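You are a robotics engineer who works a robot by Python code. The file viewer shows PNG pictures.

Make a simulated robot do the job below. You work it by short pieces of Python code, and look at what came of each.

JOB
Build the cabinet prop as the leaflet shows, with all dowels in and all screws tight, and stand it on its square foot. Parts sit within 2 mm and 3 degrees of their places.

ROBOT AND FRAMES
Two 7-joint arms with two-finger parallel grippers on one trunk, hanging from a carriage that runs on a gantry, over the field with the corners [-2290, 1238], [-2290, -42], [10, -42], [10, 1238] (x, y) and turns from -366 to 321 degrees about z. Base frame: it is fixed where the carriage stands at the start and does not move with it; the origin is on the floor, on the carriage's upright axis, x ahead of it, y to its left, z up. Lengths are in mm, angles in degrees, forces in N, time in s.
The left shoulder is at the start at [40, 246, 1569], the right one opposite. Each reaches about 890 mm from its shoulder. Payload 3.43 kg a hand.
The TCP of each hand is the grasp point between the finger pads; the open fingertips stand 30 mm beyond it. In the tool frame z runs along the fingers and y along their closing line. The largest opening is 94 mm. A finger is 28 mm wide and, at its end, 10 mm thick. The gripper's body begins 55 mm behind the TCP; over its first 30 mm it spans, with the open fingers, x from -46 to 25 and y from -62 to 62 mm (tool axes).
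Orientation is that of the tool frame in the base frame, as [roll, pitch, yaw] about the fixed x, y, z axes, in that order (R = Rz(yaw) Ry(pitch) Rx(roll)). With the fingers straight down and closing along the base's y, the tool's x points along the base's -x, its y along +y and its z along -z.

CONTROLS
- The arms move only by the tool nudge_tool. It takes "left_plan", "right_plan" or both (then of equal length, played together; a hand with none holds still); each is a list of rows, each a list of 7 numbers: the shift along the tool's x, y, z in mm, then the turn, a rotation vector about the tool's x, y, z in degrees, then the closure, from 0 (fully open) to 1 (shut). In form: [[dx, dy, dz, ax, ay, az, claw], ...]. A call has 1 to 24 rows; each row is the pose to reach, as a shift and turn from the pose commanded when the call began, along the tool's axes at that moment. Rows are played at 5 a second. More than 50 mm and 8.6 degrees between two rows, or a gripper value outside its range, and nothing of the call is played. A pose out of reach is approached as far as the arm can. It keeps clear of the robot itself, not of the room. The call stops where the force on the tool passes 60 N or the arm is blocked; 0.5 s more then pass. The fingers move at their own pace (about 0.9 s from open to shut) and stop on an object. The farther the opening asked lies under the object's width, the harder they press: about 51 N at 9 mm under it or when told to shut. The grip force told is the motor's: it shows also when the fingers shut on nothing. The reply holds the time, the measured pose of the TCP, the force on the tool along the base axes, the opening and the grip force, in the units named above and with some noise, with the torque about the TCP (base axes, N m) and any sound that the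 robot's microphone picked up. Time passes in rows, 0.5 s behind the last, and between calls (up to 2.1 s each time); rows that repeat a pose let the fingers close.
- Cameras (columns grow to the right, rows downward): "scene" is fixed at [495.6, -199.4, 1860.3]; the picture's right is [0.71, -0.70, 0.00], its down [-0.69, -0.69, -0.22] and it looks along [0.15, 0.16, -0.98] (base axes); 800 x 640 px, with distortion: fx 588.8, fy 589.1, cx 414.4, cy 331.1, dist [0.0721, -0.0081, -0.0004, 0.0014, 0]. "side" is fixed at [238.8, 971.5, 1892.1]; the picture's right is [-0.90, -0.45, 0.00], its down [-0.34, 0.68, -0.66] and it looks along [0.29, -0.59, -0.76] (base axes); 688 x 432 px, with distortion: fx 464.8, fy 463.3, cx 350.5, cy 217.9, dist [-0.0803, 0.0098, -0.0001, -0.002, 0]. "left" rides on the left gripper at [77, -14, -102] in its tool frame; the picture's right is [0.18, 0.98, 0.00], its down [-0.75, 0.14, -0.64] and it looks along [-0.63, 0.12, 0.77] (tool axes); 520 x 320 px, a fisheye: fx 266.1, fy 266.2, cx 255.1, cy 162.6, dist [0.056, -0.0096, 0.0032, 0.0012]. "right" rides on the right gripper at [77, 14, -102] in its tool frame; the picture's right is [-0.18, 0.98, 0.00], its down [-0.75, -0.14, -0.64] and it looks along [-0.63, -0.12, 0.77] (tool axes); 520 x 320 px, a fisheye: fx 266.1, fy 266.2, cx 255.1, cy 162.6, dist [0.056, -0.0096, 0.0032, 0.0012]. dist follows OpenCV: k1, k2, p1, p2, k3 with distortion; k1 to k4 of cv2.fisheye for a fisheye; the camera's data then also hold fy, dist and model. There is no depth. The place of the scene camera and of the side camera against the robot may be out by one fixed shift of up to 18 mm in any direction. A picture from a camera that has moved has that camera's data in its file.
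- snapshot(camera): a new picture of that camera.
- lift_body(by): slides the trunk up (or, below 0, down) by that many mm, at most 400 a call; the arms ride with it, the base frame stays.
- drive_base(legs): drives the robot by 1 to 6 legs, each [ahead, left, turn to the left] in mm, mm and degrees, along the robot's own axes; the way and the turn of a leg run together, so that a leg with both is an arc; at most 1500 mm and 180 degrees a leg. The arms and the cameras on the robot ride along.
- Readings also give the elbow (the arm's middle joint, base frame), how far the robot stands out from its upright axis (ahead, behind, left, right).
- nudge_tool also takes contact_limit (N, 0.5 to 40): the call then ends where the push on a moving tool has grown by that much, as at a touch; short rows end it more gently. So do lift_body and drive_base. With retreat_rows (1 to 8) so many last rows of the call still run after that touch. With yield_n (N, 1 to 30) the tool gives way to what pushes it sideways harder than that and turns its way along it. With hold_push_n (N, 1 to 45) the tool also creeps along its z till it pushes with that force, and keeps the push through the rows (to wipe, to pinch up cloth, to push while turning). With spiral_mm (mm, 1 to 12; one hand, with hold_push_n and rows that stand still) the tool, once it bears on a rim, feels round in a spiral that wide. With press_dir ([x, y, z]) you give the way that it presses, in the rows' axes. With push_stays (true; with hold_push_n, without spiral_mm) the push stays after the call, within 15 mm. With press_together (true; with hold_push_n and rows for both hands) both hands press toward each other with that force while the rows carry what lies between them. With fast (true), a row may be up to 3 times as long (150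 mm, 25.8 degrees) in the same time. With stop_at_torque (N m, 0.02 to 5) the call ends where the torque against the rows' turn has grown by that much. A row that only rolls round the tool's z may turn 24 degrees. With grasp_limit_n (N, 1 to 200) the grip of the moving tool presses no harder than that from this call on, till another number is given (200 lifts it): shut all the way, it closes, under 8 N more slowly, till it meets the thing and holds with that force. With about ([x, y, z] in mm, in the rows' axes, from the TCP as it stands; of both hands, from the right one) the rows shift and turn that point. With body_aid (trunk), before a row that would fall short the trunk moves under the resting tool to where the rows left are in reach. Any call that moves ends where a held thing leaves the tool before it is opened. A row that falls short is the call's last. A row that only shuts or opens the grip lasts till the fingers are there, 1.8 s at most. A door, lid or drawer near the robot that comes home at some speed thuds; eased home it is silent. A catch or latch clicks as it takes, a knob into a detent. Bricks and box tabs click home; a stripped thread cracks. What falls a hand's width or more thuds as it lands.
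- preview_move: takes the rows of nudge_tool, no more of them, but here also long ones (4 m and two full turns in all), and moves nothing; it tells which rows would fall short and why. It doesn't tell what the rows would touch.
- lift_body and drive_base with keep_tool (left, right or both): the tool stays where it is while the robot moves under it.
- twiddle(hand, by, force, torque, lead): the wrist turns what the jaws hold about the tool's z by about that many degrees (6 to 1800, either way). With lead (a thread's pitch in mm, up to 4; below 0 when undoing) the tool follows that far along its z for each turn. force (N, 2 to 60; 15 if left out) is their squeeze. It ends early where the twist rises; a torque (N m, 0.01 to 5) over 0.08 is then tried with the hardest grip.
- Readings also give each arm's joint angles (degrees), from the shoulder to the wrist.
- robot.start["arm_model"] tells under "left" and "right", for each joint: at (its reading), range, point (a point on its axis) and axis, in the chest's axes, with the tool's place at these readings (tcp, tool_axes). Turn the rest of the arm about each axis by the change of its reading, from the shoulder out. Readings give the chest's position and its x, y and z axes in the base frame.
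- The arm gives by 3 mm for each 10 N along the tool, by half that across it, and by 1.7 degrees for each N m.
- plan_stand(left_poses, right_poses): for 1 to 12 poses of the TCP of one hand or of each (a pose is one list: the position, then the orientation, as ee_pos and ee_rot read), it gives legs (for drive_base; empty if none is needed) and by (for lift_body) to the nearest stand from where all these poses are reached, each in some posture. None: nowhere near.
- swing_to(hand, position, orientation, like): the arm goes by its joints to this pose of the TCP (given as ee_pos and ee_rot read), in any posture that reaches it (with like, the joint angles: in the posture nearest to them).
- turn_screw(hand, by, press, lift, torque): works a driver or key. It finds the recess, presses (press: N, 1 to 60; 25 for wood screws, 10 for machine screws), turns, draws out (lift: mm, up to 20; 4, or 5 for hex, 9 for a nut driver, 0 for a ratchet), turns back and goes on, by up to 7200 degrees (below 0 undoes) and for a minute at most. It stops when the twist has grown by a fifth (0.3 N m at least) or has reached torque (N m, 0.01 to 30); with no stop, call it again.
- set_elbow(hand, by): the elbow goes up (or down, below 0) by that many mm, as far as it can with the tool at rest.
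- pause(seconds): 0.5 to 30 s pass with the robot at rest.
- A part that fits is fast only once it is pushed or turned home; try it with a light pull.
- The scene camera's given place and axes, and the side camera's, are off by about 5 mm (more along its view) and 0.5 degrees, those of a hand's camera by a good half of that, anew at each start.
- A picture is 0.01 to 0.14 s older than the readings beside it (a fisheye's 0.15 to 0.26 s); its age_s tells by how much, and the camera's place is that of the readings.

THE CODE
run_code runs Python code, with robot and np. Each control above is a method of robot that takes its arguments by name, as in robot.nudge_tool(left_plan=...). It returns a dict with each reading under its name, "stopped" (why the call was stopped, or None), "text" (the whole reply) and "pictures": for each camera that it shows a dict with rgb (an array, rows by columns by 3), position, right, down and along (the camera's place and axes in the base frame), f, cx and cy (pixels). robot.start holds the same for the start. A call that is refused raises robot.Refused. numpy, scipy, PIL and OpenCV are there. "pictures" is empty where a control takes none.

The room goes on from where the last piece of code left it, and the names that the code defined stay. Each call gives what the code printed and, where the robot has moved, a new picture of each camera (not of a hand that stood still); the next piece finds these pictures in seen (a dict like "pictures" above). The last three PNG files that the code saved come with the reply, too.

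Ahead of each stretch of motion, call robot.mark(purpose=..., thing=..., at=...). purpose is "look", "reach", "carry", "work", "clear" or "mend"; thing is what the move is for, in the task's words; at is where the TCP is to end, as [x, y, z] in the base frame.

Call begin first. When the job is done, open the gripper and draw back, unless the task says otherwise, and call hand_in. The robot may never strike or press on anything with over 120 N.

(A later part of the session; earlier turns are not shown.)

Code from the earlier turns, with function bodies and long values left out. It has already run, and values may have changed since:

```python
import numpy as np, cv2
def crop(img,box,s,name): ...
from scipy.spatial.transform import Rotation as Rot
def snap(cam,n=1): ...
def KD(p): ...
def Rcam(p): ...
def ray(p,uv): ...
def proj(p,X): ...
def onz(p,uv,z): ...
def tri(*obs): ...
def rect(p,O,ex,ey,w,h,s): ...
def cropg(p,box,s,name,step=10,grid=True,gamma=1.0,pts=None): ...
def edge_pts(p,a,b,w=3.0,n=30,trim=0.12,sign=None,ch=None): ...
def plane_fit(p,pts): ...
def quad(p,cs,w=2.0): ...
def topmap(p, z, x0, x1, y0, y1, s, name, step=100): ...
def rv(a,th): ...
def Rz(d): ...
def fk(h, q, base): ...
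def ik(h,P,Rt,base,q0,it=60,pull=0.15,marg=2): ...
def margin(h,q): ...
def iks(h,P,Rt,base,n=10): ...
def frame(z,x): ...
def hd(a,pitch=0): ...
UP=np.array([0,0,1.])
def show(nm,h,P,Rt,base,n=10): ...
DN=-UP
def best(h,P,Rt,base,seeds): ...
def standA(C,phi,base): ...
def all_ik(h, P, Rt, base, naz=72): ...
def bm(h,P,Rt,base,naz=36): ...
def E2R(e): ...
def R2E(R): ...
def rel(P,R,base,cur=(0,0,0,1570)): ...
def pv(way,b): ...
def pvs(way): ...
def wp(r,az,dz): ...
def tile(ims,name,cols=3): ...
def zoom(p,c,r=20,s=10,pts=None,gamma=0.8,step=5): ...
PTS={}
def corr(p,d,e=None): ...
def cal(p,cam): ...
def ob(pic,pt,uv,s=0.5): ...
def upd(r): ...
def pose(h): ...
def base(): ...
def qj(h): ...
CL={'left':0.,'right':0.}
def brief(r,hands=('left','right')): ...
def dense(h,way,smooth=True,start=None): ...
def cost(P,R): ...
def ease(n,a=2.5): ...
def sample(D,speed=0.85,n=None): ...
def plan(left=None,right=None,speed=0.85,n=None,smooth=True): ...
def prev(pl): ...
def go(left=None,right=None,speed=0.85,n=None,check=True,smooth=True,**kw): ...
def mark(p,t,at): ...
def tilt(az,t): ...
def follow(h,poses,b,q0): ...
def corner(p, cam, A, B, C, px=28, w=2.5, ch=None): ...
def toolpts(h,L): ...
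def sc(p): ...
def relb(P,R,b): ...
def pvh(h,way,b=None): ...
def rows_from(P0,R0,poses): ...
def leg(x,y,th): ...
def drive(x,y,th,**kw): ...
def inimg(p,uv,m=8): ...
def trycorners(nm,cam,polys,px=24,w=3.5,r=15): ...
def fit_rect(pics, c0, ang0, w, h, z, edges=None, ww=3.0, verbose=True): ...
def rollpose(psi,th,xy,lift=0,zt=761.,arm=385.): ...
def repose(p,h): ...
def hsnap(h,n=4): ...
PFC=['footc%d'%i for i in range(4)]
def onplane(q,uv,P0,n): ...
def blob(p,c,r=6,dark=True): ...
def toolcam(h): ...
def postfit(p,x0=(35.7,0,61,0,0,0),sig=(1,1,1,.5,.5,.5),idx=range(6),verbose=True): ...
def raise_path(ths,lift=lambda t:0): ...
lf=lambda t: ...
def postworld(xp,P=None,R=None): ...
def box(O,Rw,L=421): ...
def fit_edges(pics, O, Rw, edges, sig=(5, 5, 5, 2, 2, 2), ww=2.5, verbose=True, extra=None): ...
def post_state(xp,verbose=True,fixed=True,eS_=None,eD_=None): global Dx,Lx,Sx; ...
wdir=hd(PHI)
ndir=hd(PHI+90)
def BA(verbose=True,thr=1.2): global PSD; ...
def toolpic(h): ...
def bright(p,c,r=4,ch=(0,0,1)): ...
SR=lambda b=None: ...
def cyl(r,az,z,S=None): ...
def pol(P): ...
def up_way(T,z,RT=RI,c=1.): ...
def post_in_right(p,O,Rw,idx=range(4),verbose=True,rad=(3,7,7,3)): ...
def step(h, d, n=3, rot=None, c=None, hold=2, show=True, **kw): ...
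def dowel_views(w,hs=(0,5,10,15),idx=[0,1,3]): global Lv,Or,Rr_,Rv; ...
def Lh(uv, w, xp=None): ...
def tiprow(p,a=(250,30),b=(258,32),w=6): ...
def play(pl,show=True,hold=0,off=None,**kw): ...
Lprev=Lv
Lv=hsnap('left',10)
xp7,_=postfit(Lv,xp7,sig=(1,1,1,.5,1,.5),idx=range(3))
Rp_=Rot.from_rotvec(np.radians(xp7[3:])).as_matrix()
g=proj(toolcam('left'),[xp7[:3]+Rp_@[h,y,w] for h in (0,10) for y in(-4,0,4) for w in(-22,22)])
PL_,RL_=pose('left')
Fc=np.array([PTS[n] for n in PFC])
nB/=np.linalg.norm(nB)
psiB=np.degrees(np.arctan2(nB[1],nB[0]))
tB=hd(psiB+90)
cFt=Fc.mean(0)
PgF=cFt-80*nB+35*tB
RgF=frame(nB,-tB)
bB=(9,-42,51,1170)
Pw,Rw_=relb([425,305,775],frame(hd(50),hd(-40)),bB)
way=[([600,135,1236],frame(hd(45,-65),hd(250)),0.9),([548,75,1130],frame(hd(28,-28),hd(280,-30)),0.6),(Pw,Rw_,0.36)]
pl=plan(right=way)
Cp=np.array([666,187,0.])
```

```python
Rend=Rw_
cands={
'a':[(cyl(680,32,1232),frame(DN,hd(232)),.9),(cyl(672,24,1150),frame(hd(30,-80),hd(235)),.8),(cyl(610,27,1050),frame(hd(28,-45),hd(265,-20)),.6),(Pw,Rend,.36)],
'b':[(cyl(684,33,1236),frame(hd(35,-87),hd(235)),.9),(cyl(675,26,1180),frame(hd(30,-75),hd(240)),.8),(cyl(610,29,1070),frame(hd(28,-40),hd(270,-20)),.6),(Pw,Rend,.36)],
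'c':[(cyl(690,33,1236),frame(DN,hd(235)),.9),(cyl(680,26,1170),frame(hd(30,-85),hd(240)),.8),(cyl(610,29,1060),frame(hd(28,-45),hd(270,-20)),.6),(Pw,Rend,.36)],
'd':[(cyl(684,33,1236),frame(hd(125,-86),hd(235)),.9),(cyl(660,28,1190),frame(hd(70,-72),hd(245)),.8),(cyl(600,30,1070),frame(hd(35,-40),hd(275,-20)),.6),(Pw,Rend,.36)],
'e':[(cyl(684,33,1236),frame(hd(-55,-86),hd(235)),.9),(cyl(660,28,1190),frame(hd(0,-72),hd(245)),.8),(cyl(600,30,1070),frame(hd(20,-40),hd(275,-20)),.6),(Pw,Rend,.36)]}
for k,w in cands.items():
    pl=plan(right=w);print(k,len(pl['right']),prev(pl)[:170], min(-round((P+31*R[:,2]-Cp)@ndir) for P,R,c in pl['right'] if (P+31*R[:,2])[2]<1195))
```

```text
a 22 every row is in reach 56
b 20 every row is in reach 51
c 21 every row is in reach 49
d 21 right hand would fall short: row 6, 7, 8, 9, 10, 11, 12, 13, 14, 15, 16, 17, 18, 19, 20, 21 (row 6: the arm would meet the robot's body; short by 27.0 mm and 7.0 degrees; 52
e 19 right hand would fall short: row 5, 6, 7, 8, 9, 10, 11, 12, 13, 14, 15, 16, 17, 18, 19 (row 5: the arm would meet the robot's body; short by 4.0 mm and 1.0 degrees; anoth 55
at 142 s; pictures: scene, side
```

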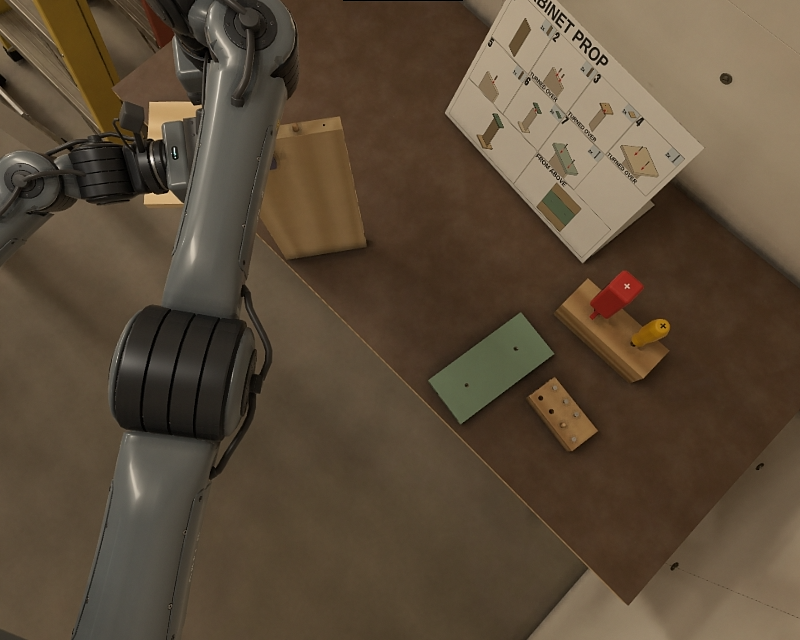

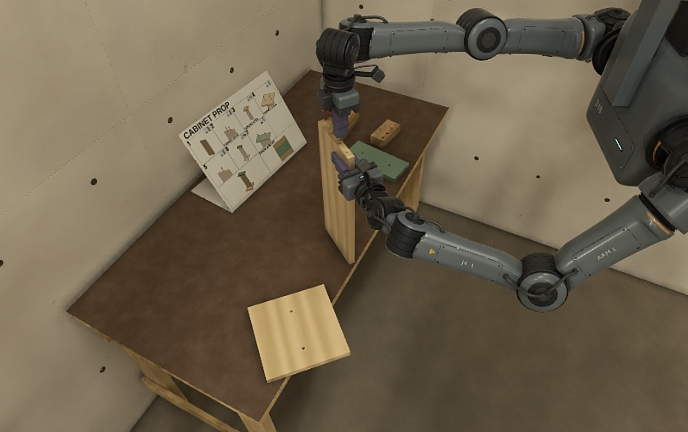

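```python
r=go(right=cands['a'])
PL_,RL_=pose('left')
for th in (50,53,56):
    way=[relb(PL_,RL_,(6,-42,23.7,z)) for z in(1300,1235,1170)]+[relb(PL_,RL_,(9,-42,t,1170)) for t in np.linspace(28,th,7)]
    print(th,pvh('left',way))
```

```text
t 146.7 stopped: None base [   6.3  -42.3   23.7 1376.8]
  right [535.1, 76.2, 981.1] [-89.8, 0.0, -67.4] F [0.3, -0.5, -0.9] T [0.01, -0.02, -0.03] gap 60.8 0.1 
     q [29.0, 24.1, -91.4, 86.5, 78.3, -26.1, -59.7] elb [330.8, -285.3, 1090.6]
  * right joints allow a turn about the tool's z of : [270.0, -110.0]
50 every row is in reach
53 every row is in reach
56 every row is in reach
at 147 s; pictures: scene, right, side
```

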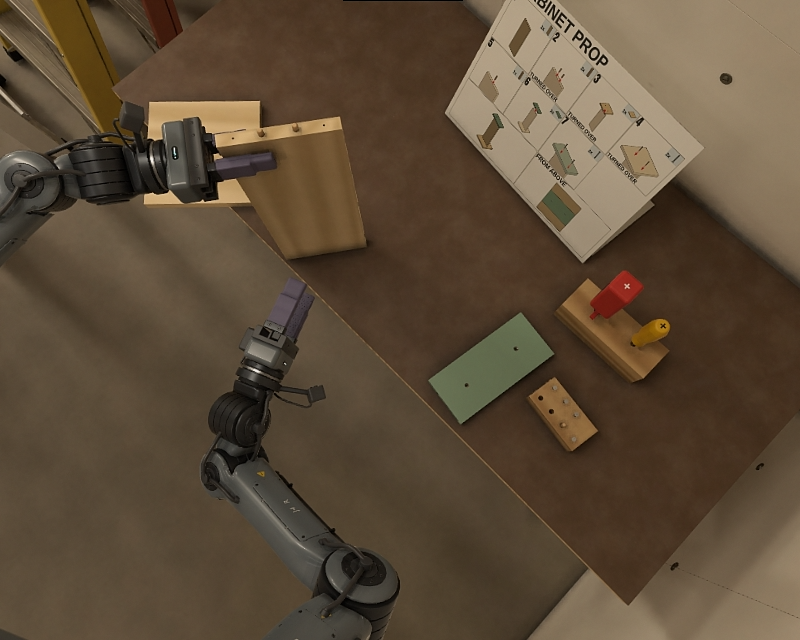

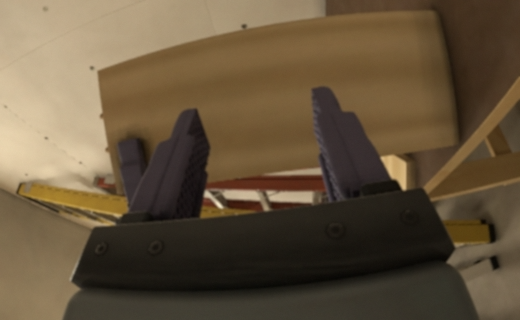

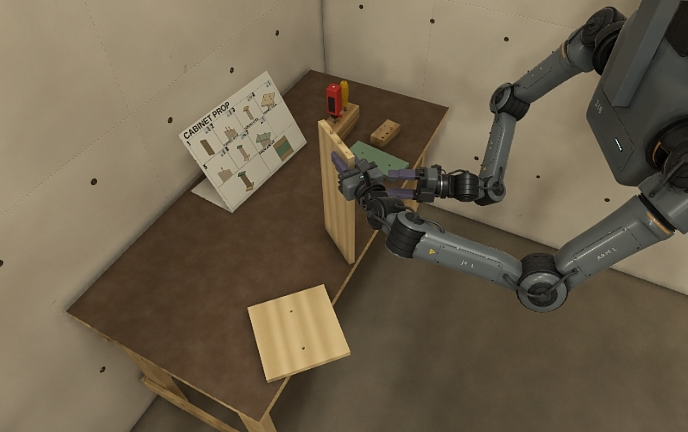

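```python
def hz(psi): return frame(hd(psi),hd(psi-90))
Cp=np.array([666,187.5,1181.])
PpF=Cp-80*ndir-35*wdir+[0,0,9+18]
carry=[(PgF+[0,0,14],RgF),([500,440,792],hz(55)),([440,385,805],hz(68)),([405,285,820],hz(80)),([400,150,840],hz(84)),([440,10,865],hz(80)),([540,-95,930],hz(72)),([600,-110,1080],hz(66)),([600,-75,1200],hz(60)),([592,60,1222],hz(55)),(PpF+[0,0,8],hz(55))]
def pv2(wayR,b,lead=3):
    PL_,RL_=pose('left');PR_,RR_=pose('right');b0=base()
    bs=[(b0[0],b0[1],b0[2],b[3])]+[(b[0],b[1],b0[2]+(b[2]-b0[2])*k/lead,b[3]) for k in range(1,lead+1)]
    wl=[relb(PL_,RL_,x)+(1.,) for x in bs];wr=[(PR_,RR_,CL['right'])]*len(bs)
    wr+=[relb(w[0],w[1],b)+(CL['right'],) for w in wayR];wl+=[wl[-1]]*len(wayR)
    return robot.preview_move(left_plan=rows_from(PL_,RL_,wl),right_plan=rows_from(PR_,RR_,wr))['text'].replace('with body_aid the robot looks for a place from which the rows are in reach','')
for b in [(9,-42,55,1170),(9,-42,50,1170),(9,-42,45,1170),(9,-42,55,1130)]:
    print(b,pv2([(PgF-70*nB,RgF),(PgF,RgF)]+carry+[(PpF-[0,0,18],hz(55))],b))
```

```text
(9, -42, 55, 1170) right hand would fall short: row 16, 17, 18 (row 16: joint 4 at its end (1 is at the shoulder); short by 85.0 mm and 4.0 degrees; another posture of the arm reaches the last pose; )
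(9, -42, 50, 1170) every row is in reach
(9, -42, 45, 1170) every row is in reach
(9, -42, 55, 1130) every row is in reach
at 147 s; pictures: scene, side
```

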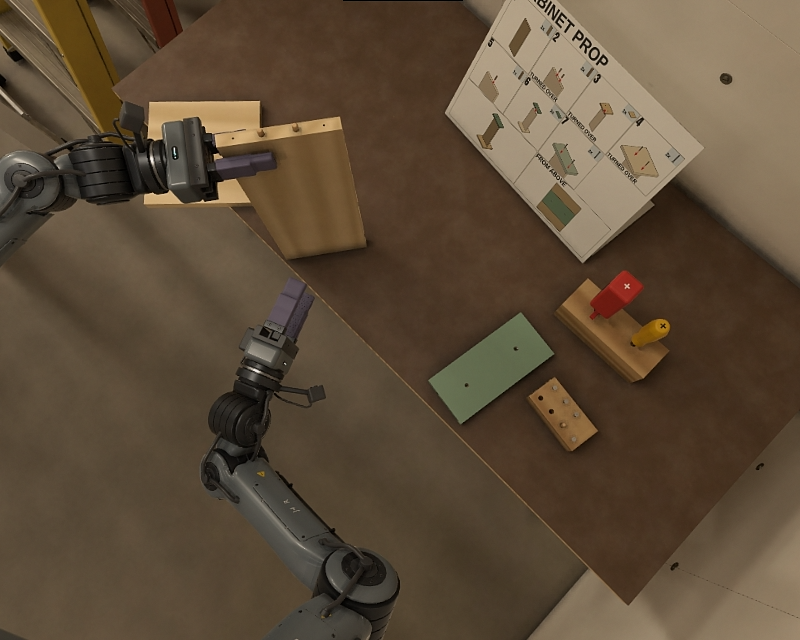

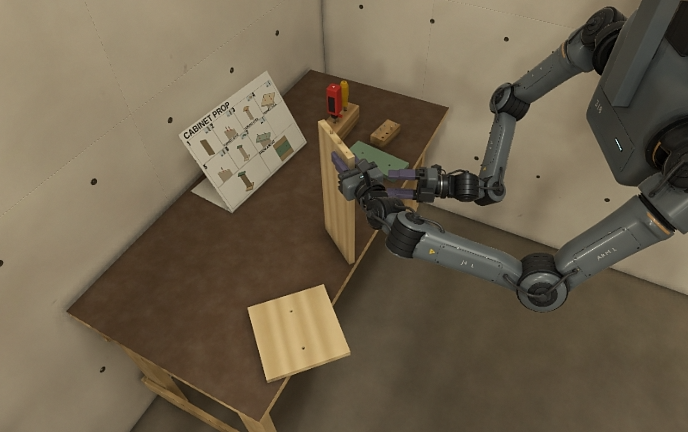

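```python
S7=snap('scene',8);L15=hsnap('left',6)
PLref,RLref=pose('left')
r=upd(robot.lift_body(by=-207,keep_tool='left'));brief(r,['left'])
r=drive(10,-42,45,keep_tool='left')
pl=plan(right=[(PgF-110*nB,RgF,0.4),(PgF-40*nB,RgF,0.4)]);print(prev(pl))
```

```text
t 150.3 stopped: None base [   6.3  -42.3   23.7 1169.2]
  left [626.1, 215.6, 1143.0] [20.4, -89.6, 124.5] F [-0.1, -0.3, 0.5] T [0.09, 0.3, 0.03] gap 22.4 51.0 
     q [50.1, 11.2, -20.3, 85.3, -48.8, -9.5, -133.7] elb [177.4, 367.0, 977.9]
t 153.9 stopped: None base [  10.9  -37.6   44.9 1167.6]
  left [627.8, 214.6, 1143.3] [1.4, -89.1, 143.6] F [-2.1, 1.4, 3.7] T [-0.03, 0.06, 0.02] gap 22.4 50.6 
     q [64.4, -11.4, -34.4, 55.6, -46.4, 3.4, -142.9] elb [140.5, 321.8, 1049.1]
  right [458.8, 258.3, 774.1] [-90.0, 0.1, -46.3] F [-0.2, 0.5, -0.8] T [0.0, 0.0, 0.02] gap 60.8 0.1 
     q [29.1, 24.1, -91.5, 86.5, 78.4, -26.2, -59.6] elb [399.7, -150.6, 889.4]
every row is in reach
at 154 s; pictures: scene, right, left, side
```

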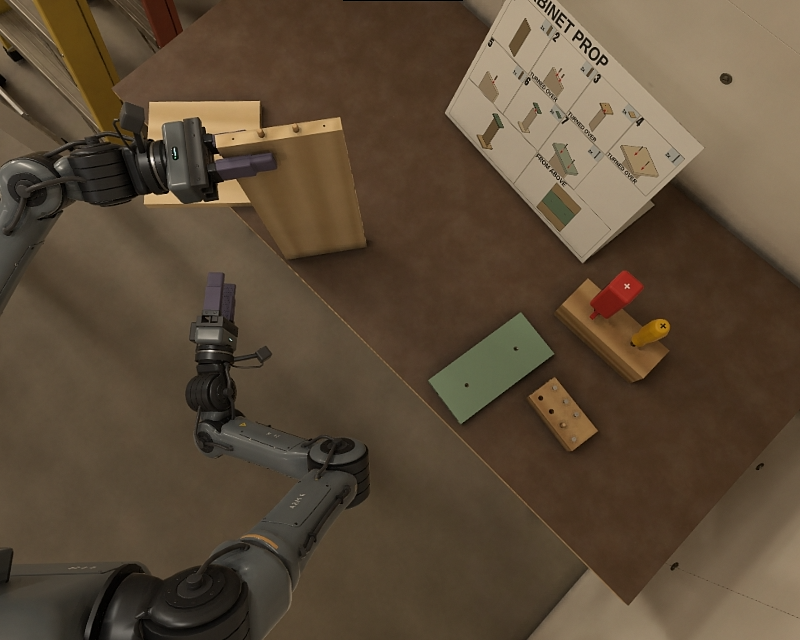

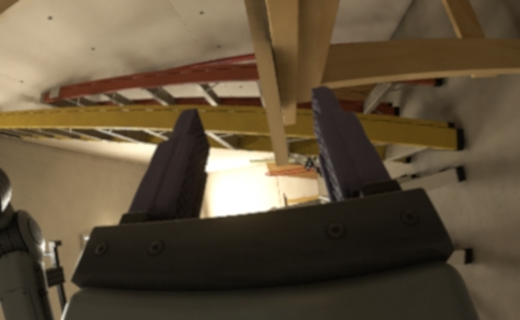

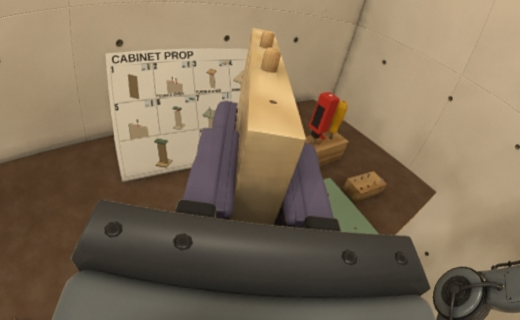

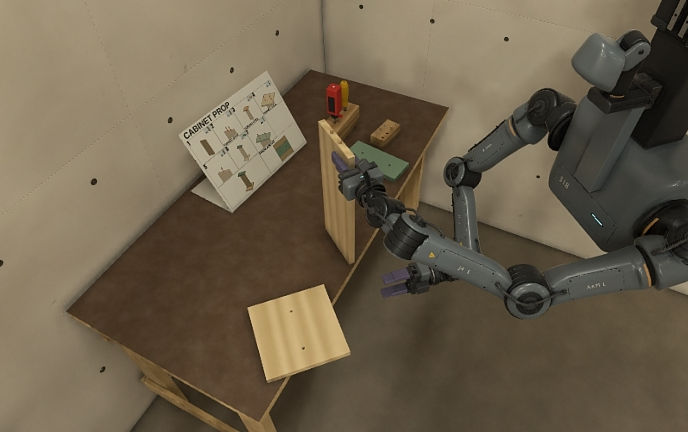

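```python
r=play(pl,hold=1)
R6=hsnap('right',8);q=cal(R6,'right')
B=np.r_[Fc,Fc-[0,0,18]]
cropg(R6,(170,0,350,225),5,'a.png',gamma=0.7,pts=proj(q,np.r_[B,[Fc[0]+(Fc[1]-Fc[0])*t+[0,0,z] for t in (.2,.3,.4,.5,.6,.7) for z in(0,-18)]]))
```

```text
t 156.4 stopped: None base [  10.9  -37.6   44.9 1167.2]
  right [520.0, 437.3, 769.7] [-89.9, 0.2, -43.4] F [-0.5, 0.3, -0.4] T [0.02, -0.01, 0.01] gap 56.6 0.1 
     q [38.2, -0.9, -74.4, 42.3, 51.0, -14.3, -42.9] elb [339.5, -6.5, 908.2]
  * right joints allow a turn about the tool's z of : [130.0, -200.0]
at 156 s; pictures: scene, right, side, a.png
```

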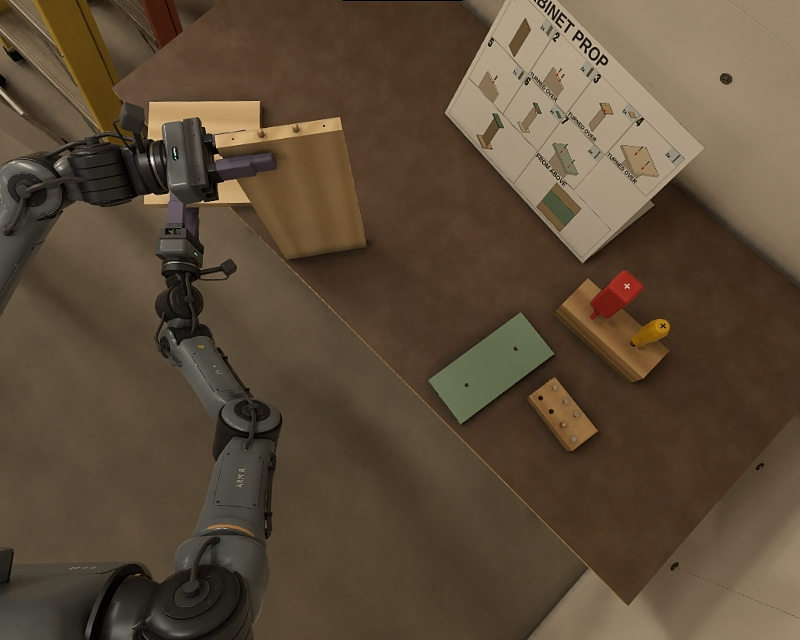

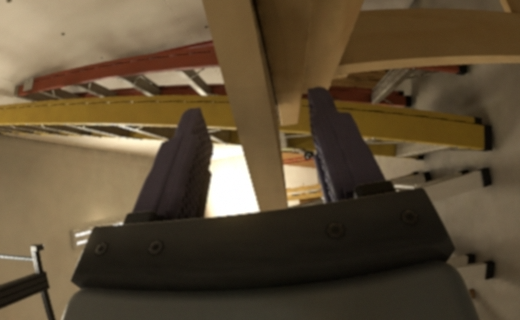

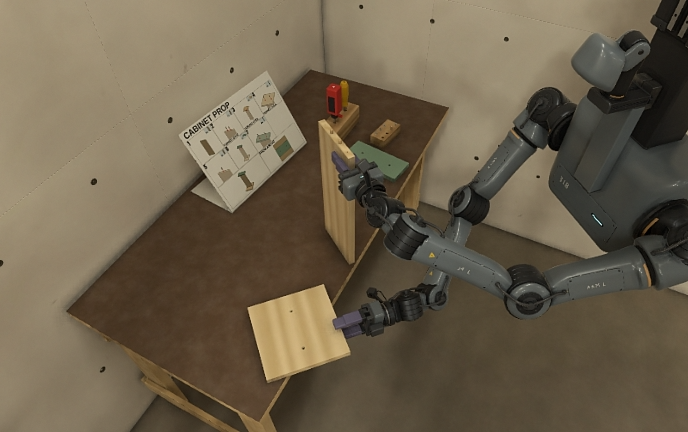

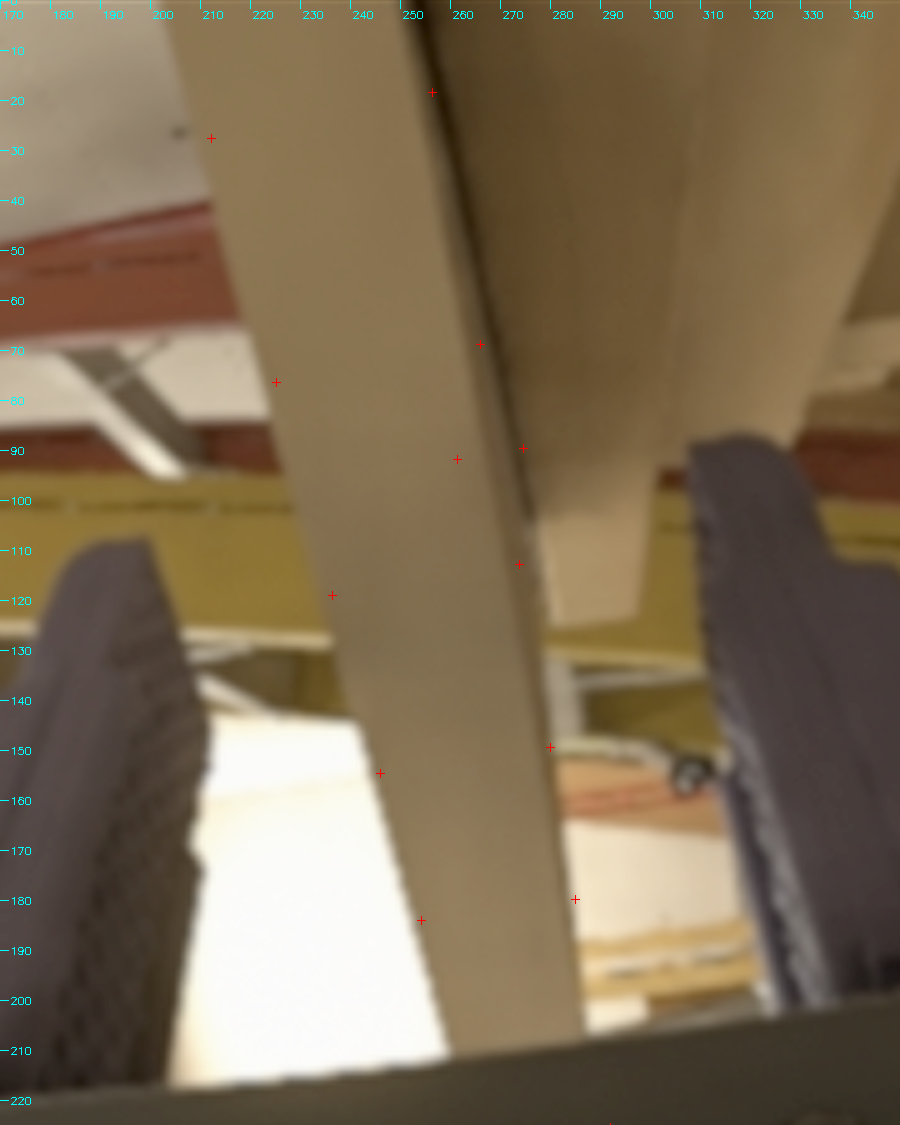

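```python
P0_,R0_=pose('right');Pt=PgF.copy();Pt[2]=769.7
pl=plan(right=[(Pt,RgF,0.5)],speed=0.25);pl['right']+=[(Pt,RgF,0.5)]
r=play(pl,contact_limit=8)
if not r['stopped']: r=play({'right':[pose('right')+(1.,)]*4})
```

```text
t 159.4 stopped: None base [  10.9  -37.6   44.9 1167.9]
  right [549.3, 468.2, 769.6] [-89.9, -0.6, -42.9] F [0.1, 0.1, 0.6] T [-0.01, 0.0, 0.03] gap 46.6 0.0 
     q [44.9, -14.2, -68.8, 13.1, 45.4, -1.8, -34.7] elb [300.0, 61.6, 950.5]
  * right joints allow a turn about the tool's z of : [130.0, -160.0]
t 161.3 stopped: None base [  10.9  -37.6   44.9 1168.8]
  right [548.5, 467.5, 769.9] [-90.0, -0.2, -42.9] F [-0.2, -0.4, -0.4] T [-0.05, 0.07, 0.02] gap 22.2 50.8 
     q [45.0, -14.2, -69.6, 12.8, 45.3, -2.4, -33.7] elb [301.2, 62.2, 948.8]
  * left_mean force : [-0.37, 0.18, 0.25]
  * right_mean force : [0.17, 0.16, 0.07]
  * right joints allow a turn about the tool's z of : [130.0, -160.0]
at 161 s; pictures: scene, right, left, side
```

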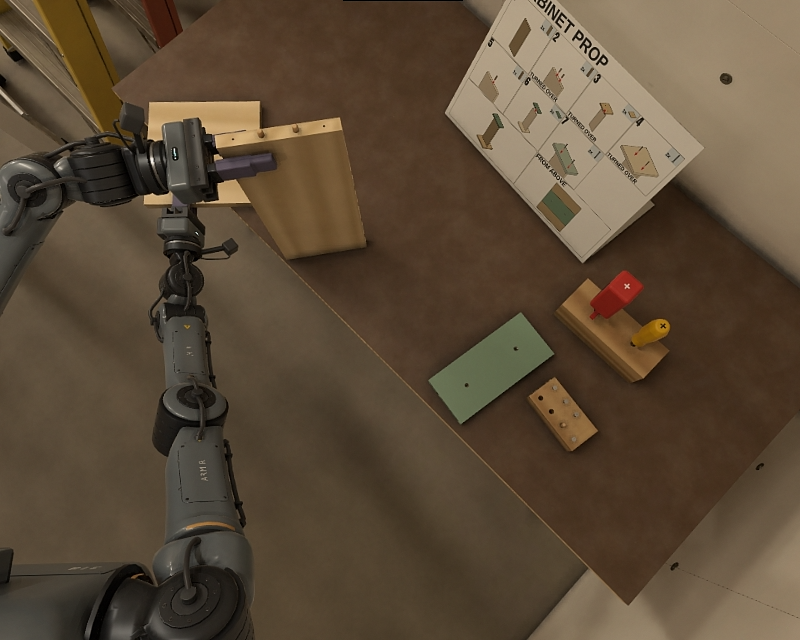

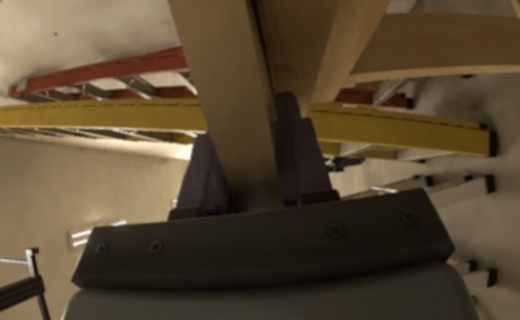

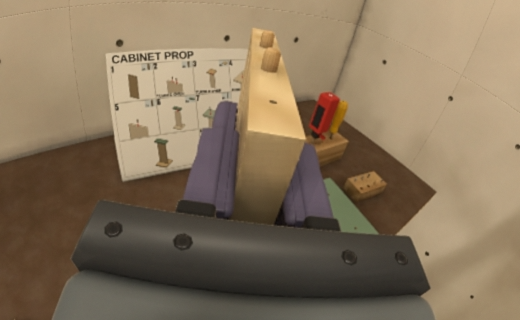

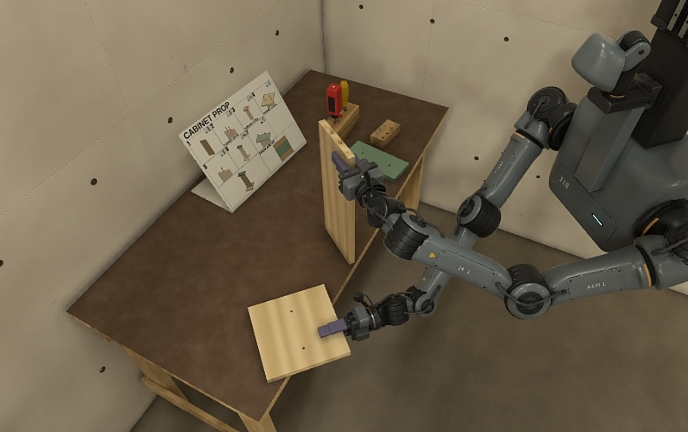

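```python
R7=hsnap('right',6);Pgr,Rgr=R7['Pf'],R7['Rf']
FootT=Rgr.T@(np.r_[cFt[:2],768.6+1.0]-Pgr);print('foot centre in tool',FootT)
def segd(X,A,B):
    t=np.clip(((X-A)@(B-A))/((B-A)@(B-A)),0,1);return np.linalg.norm(X-(A+t[:,None]*(B-A)),axis=1)
def boxd(X,O,R,half): return np.linalg.norm(np.maximum(np.abs((X-O)@R)-half,0),axis=1)
def armd(h,X):
    P,R,ps,ax=fk(h,qj(h),base())
    return min((segd(X,ps[1],ps[3])-65).min(),(segd(X,ps[3],ps[4])-55).min(),(segd(X,ps[4],ps[5])-60).min(),(segd(X,ps[5],P-85*R[:,2])-50).min(),boxd(X,P+R@[-10,0,-70],R,[36,62,15]).min(),(np.linalg.norm(X-(P+R@[77,-14 if h=='left' else 14,-102]),axis=1)-24).min(),boxd(X,P+R@[0,0,-12],R,[15,30,43]).min())
gr=np.array([[a,b,c] for a in np.linspace(-110,110,12) for c in np.linspace(-110,110,12) for b in(-9,9)])
def check_foot(pl):
    for P,R,c in pl['right']:
        X=P+(FootT+gr)@R.T
        print(P.round(0),'post %d  Larm %d  table %d  hw %d  drv %d'%(boxd(X,Cp-[0,0,210],frame(wdir,UP),[211,9,80]).min(),armd('left',X),boxd(X,np.array([915,50,745]),np.eye(3),[327,700,15]).min(),boxd(X,np.array([700,-280,785]),np.eye(3),[120,145,25]).min(),boxd(X,np.array([918,-310,870]),np.eye(3),[35,100,115]).min()))
carry=[(Pgr+[-3,-3,16],RgF),([500,440,795],hz(54)),([440,385,808],hz(66)),([405,285,822],hz(78)),([400,150,842],hz(82)),([440,10,875],hz(78)),([525,-85,950],hz(70)),([575,-100,1090],hz(64)),([580,-65,1205],hz(58)),([572,60,1226],hz(55)),(Cp-80*ndir-35*wdir+[0,0,9+26],hz(55))]
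pl=plan(right=carry,speed=0.8);print(len(pl['right']),prev(pl));check_foot(pl)
```

```text
foot centre in tool [35.2   0.42 79.83]
32 right hand would fall short: row 20, 21, 22 (row 20: joint 2, 4 at its end (1 is at the shoulder); short by 49.0 mm and 3.0 degrees; another posture of the arm reaches the last pose; with body_aid the robot looks for a place from which the rows are in reach)
[546. 465. 785.] post 106  Larm 306  table 15  hw 478  drv 608
[521. 452. 792.] post 96  Larm 294  table 22  hw 472  drv 609
[488. 432. 797.] post 85  Larm 277  table 28  hw 460  drv 609
[458. 407. 804.] post 78  Larm 255  table 34  hw 446  drv 607
[435. 376. 810.] post 70  Larm 236  table 40  hw 427  drv 598
[419. 341. 815.] post 62  Larm 223  table 45  hw 403  drv 583
[408. 304. 819.] post 55  Larm 218  table 49  hw 376  drv 564
[404. 266. 825.] post 51  Larm 215  table 55  hw 344  drv 540
[402. 227. 830.] post 45  Larm 211  table 61  hw 309  drv 513
[400. 188. 836.] post 41  Larm 207  table 67  hw 274  drv 487
[400. 150. 842.] post 38  Larm 202  table 74  hw 239  drv 462
[404. 112. 849.] post 26  Larm 200  table 80  hw 199  drv 433
[414.  75. 856.] post 10  Larm 205  table 86  hw 161  drv 403
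[427.  39. 865.] post 17  Larm 215  table 95  hw 126  drv 372
[442.   5. 877.] post 37  Larm 212  table 107  hw 98  drv 342
[462. -25. 892.] post 53  Larm 202  table 122  hw 84  drv 311
[485. -52. 909.] post 64  Larm 191  table 139  hw 90  drv 281
[509. -74. 930.] post 76  Larm 177  table 160  hw 110  drv 252
[530. -87. 959.] post 86  Larm 152  table 189  hw 139  drv 228
[548. -93. 993.] post 88  Larm 127  table 223  hw 173  drv 209
[ 562.  -97. 1030.] post 88  Larm 108  table 260  hw 210  drv 197
[ 572. -100. 1067.] post 87  Larm 99  table 297  hw 247  drv 197
[ 576.  -99. 1106.] post 86  Larm 81  table 336  hw 286  drv 210
[ 578.  -93. 1144.] post 80  Larm 70  table 374  hw 324  drv 233
[ 579.  -81. 1182.] post 70  Larm 59  table 412  hw 362  drv 261
[ 580.  -56. 1209.] post 52  Larm 52  table 440  hw 390  drv 289
[ 577.  -18. 1219.] post 33  Larm 49  table 449  hw 399  drv 311
[ 574.   21. 1224.] post 32  Larm 52  table 454  hw 407  drv 332
[ 572.   60. 1226.] post 34  Larm 41  table 456  hw 415  drv 351
[ 577.   98. 1224.] post 32  Larm 29  table 454  hw 423  drv 366
[ 586.  128. 1219.] post 27  Larm 20  table 449  hw 428  drv 375
[ 591.  142. 1216.] post 24  Larm 16  table 446  hw 431  drv 380
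at 161 s; pictures: scene, side
```

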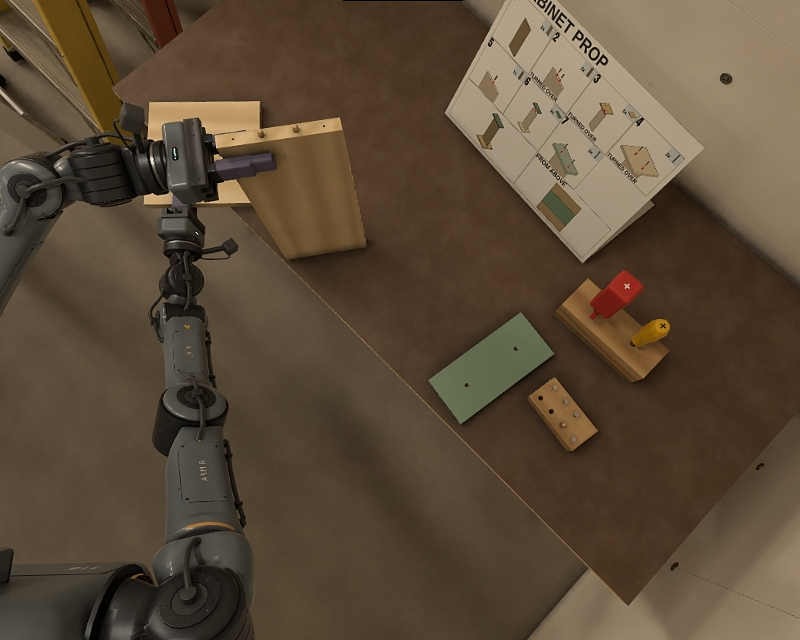

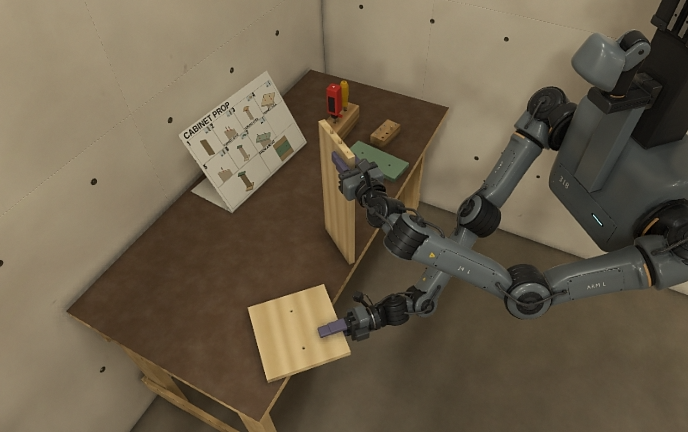

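```python
carry=[(Pgr+[-3,-3,16],RgF),([500,440,795],hz(54)),([440,385,808],hz(66)),([398,285,820],hz(78)),([382,150,835],hz(83)),([395,30,850],hz(82)),([470,-65,890],hz(76)),([590,-105,985],hz(70)),([650,-100,1110],hz(65)),([655,-50,1212],hz(60)),([625,55,1228],hz(56)),(Cp-80*ndir-35*wdir+[0,0,9+26],hz(55))]
pl=plan(right=carry,speed=0.8);print(len(pl['right']),prev(pl));check_foot(pl)
```

```text
34 every row is in reach
[546. 465. 785.] post 106  Larm 306  table 15  hw 478  drv 608
[520. 451. 792.] post 96  Larm 293  table 22  hw 471  drv 609
[487. 431. 798.] post 85  Larm 277  table 28  hw 460  drv 609
[458. 406. 804.] post 78  Larm 254  table 34  hw 445  drv 606
[434. 375. 810.] post 70  Larm 235  table 40  hw 427  drv 598
[416. 340. 814.] post 64  Larm 223  table 44  hw 402  drv 584
[402. 304. 818.] post 60  Larm 218  table 48  hw 376  drv 567
[394. 265. 822.] post 60  Larm 214  table 54  hw 345  drv 546
[388. 227. 826.] post 59  Larm 210  table 62  hw 312  drv 523
[384. 188. 831.] post 58  Larm 205  table 69  hw 277  drv 499
[382. 149. 835.] post 57  Larm 201  table 76  hw 243  drv 476
[384. 110. 839.] post 50  Larm 201  table 78  hw 205  drv 450
[388.  71. 844.] post 40  Larm 206  table 80  hw 166  drv 423
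[394.  32. 850.] post 40  Larm 217  table 83  hw 129  drv 398
[409.  -3. 859.] post 60  Larm 231  table 89  hw 93  drv 369
[432. -33. 870.] post 73  Larm 226  table 100  hw 67  drv 336
[459. -58. 884.] post 80  Larm 218  table 114  hw 65  drv 303
[489. -75. 902.] post 79  Larm 205  table 132  hw 82  drv 270
[520. -88. 922.] post 82  Larm 188  table 152  hw 102  drv 237
[550. -98. 945.] post 85  Larm 169  table 175  hw 125  drv 205
[ 579. -104.  972.] post 84  Larm 152  table 202  hw 152  drv 177
[ 603. -105. 1003.] post 77  Larm 138  table 233  hw 183  drv 154
[ 624. -104. 1036.] post 69  Larm 111  table 266  hw 216  drv 141
[ 641. -102. 1072.] post 61  Larm 86  table 302  hw 252  drv 143
[ 650. -100. 1110.] post 55  Larm 73  table 340  hw 290  drv 161
[ 653.  -91. 1148.] post 45  Larm 68  table 378  hw 328  drv 191
[ 654.  -76. 1184.] post 29  Larm 62  table 414  hw 364  drv 224
[ 655.  -49. 1212.] post 21  Larm 66  table 442  hw 392  drv 255
[ 647.  -12. 1222.] post 30  Larm 59  table 452  hw 402  drv 278
[ 635.   25. 1227.] post 35  Larm 57  table 457  hw 411  drv 302
[ 623.   62. 1228.] post 36  Larm 58  table 458  hw 418  drv 326
[ 609.   99. 1225.] post 33  Larm 43  table 455  hw 424  drv 351
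[ 597.  128. 1220.] post 28  Larm 25  table 450  hw 429  drv 370
[ 591.  142. 1216.] post 24  Larm 16  table 446  hw 431  drv 380
at 161 s; pictures: scene, side
```

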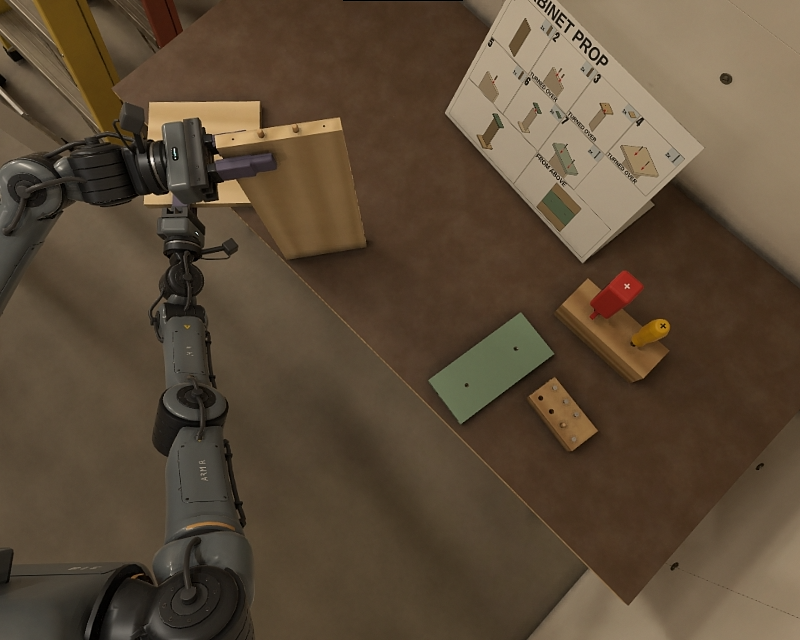

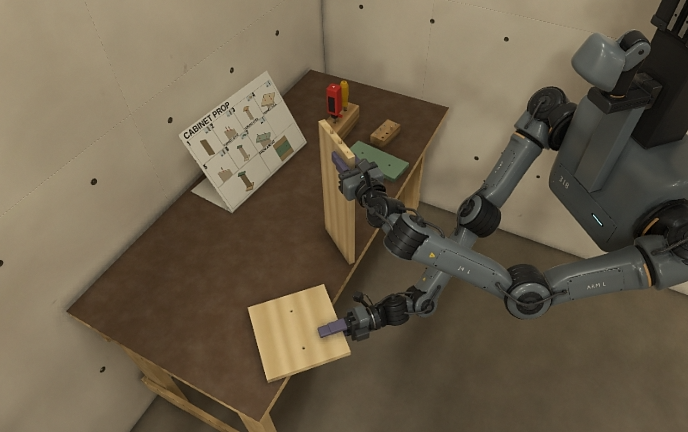

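```python
mark('carry','square foot',Cp-80*ndir-35*wdir+[0,0,9])
r=go(right=[(Pgr+[-2,-2,8],RgF),(Pgr+[-14,-10,24],RgF)],speed=0.25,hold=0)
R8=hsnap('right',6);tile([cropg(p,(160,0,340,225),3.5,None,gamma=0.7) for p in (R7,R8)],'a.png',2)
```

```text
t 162.5 stopped: None base [  10.9  -37.6   44.9 1168.8]
  right [535.4, 458.4, 793.6] [-91.0, 0.1, -43.4] F [-0.8, -0.7, -5.9] T [-0.14, 0.43, 0.01] gap 22.2 51.3 
     q [41.6, -1.8, -72.8, 41.1, 47.0, -16.0, -42.6] elb [345.2, 6.9, 923.6]
  * right joints allow a turn about the tool's z of : [130.0, -210.0]
at 163 s; pictures: scene, right, side, a.png
```

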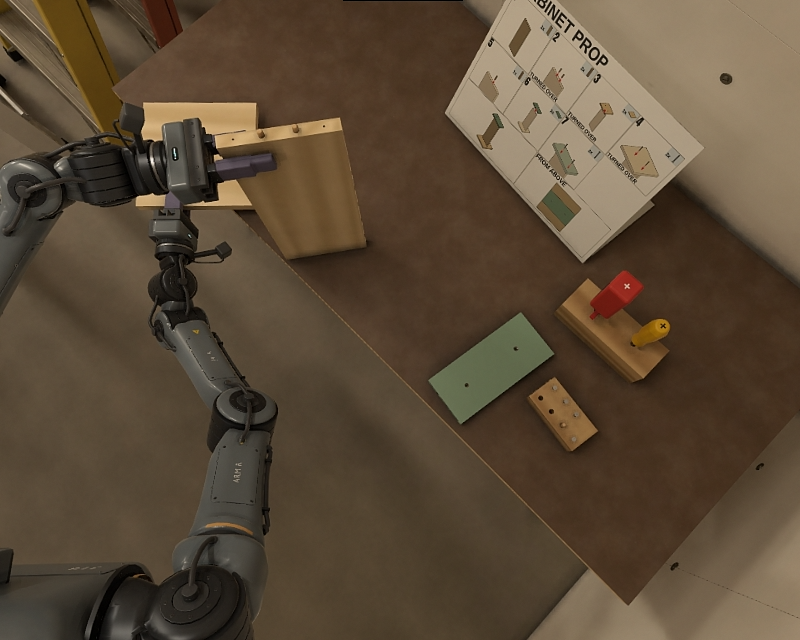

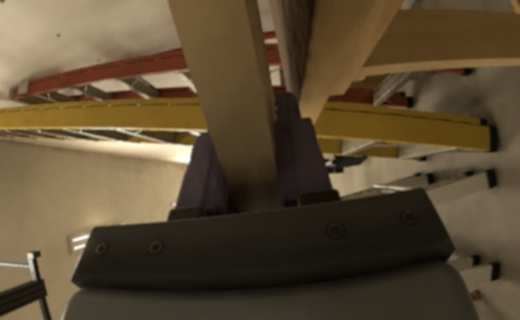

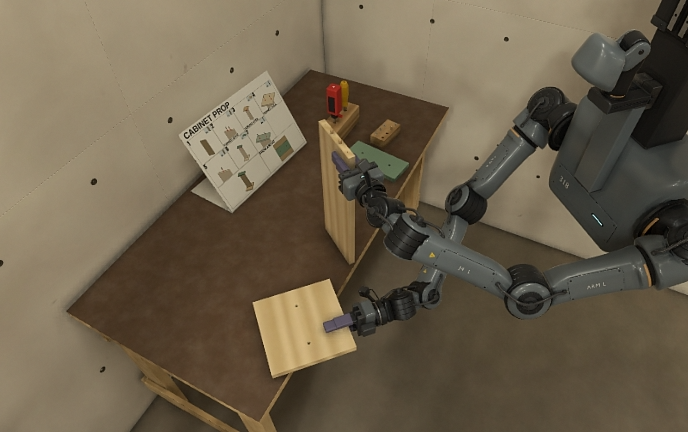

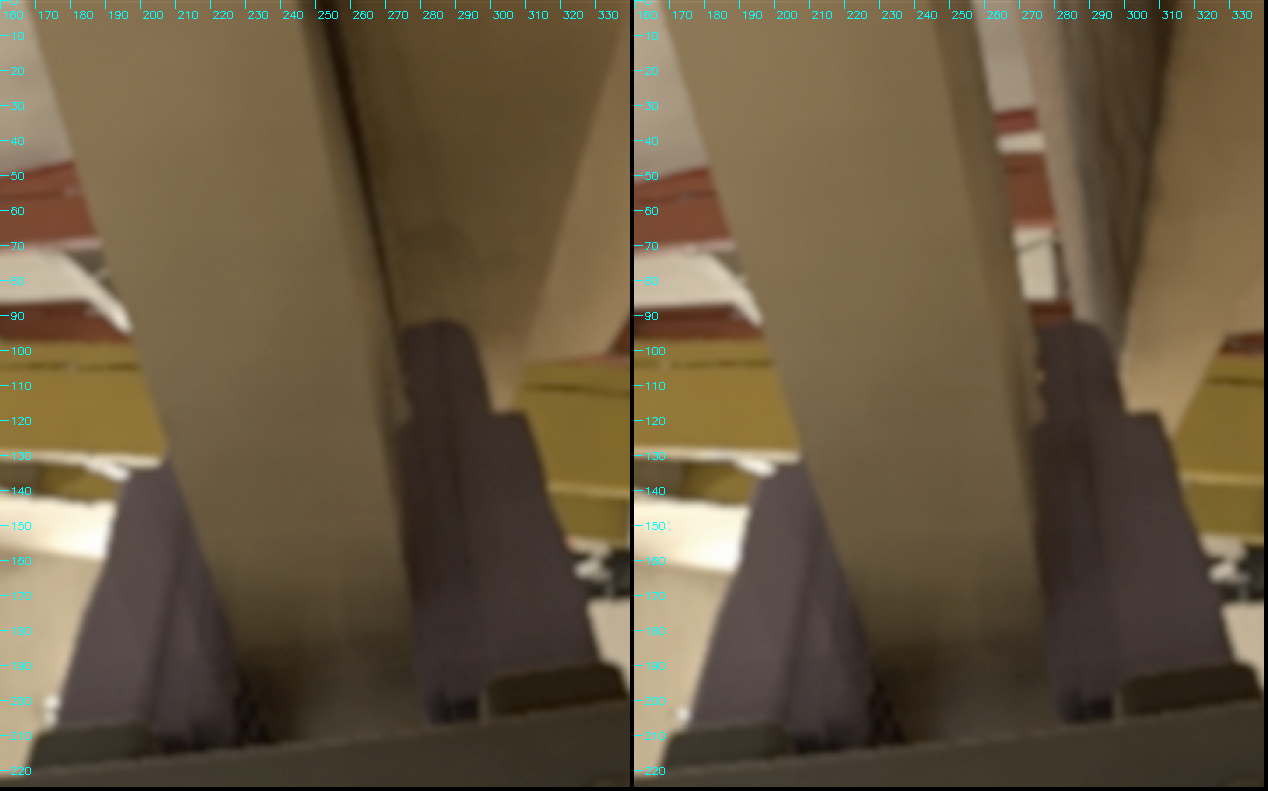

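```python
carry1=[([500,436,800],hz(54)),([440,385,810],hz(66)),([398,285,820],hz(78)),([382,150,835],hz(83)),([395,30,850],hz(82)),([470,-65,890],hz(76)),([590,-105,985],hz(70)),([648,-105,1110],hz(65)),([650,-80,1222],hz(60))]
pl=plan(right=carry1,speed=0.85);t=prev(pl);print(len(pl['right']),t)
if 'every' in t: r=play(pl,hold=1);brief(r,['left'])
```

```text
27 every row is in reach
t 169.1 stopped: None base [  10.9  -37.7   44.9 1167.2]
  right [644.4, -84.4, 1217.6] [-89.1, -0.1, -30.1] F [0.4, 0.1, -5.1] T [-0.29, 0.39, -0.02] gap 22.2 50.9 
     q [32.4, 138.3, -62.8, 130.2, 42.2, 5.3, 18.5] elb [307.3, -438.8, 1372.4]
  * right joints allow a turn about the tool's z of : [160.0, -190.0]
t 169.1 stopped: None base [  10.9  -37.7   44.9 1167.2]
  left [627.0, 215.2, 1144.0] [0.7, -89.1, 144.0] F [-0.8, -0.5, 0.6] T [-0.01, 0.01, -0.05] gap 22.4 51.3 
     q [64.6, -11.4, -34.3, 55.7, -46.5, 3.3, -142.7] elb [137.5, 320.6, 1051.0]
  * right joints allow a turn about the tool's z of : [160.0, -190.0]
at 169 s; pictures: scene, right, left, side
```

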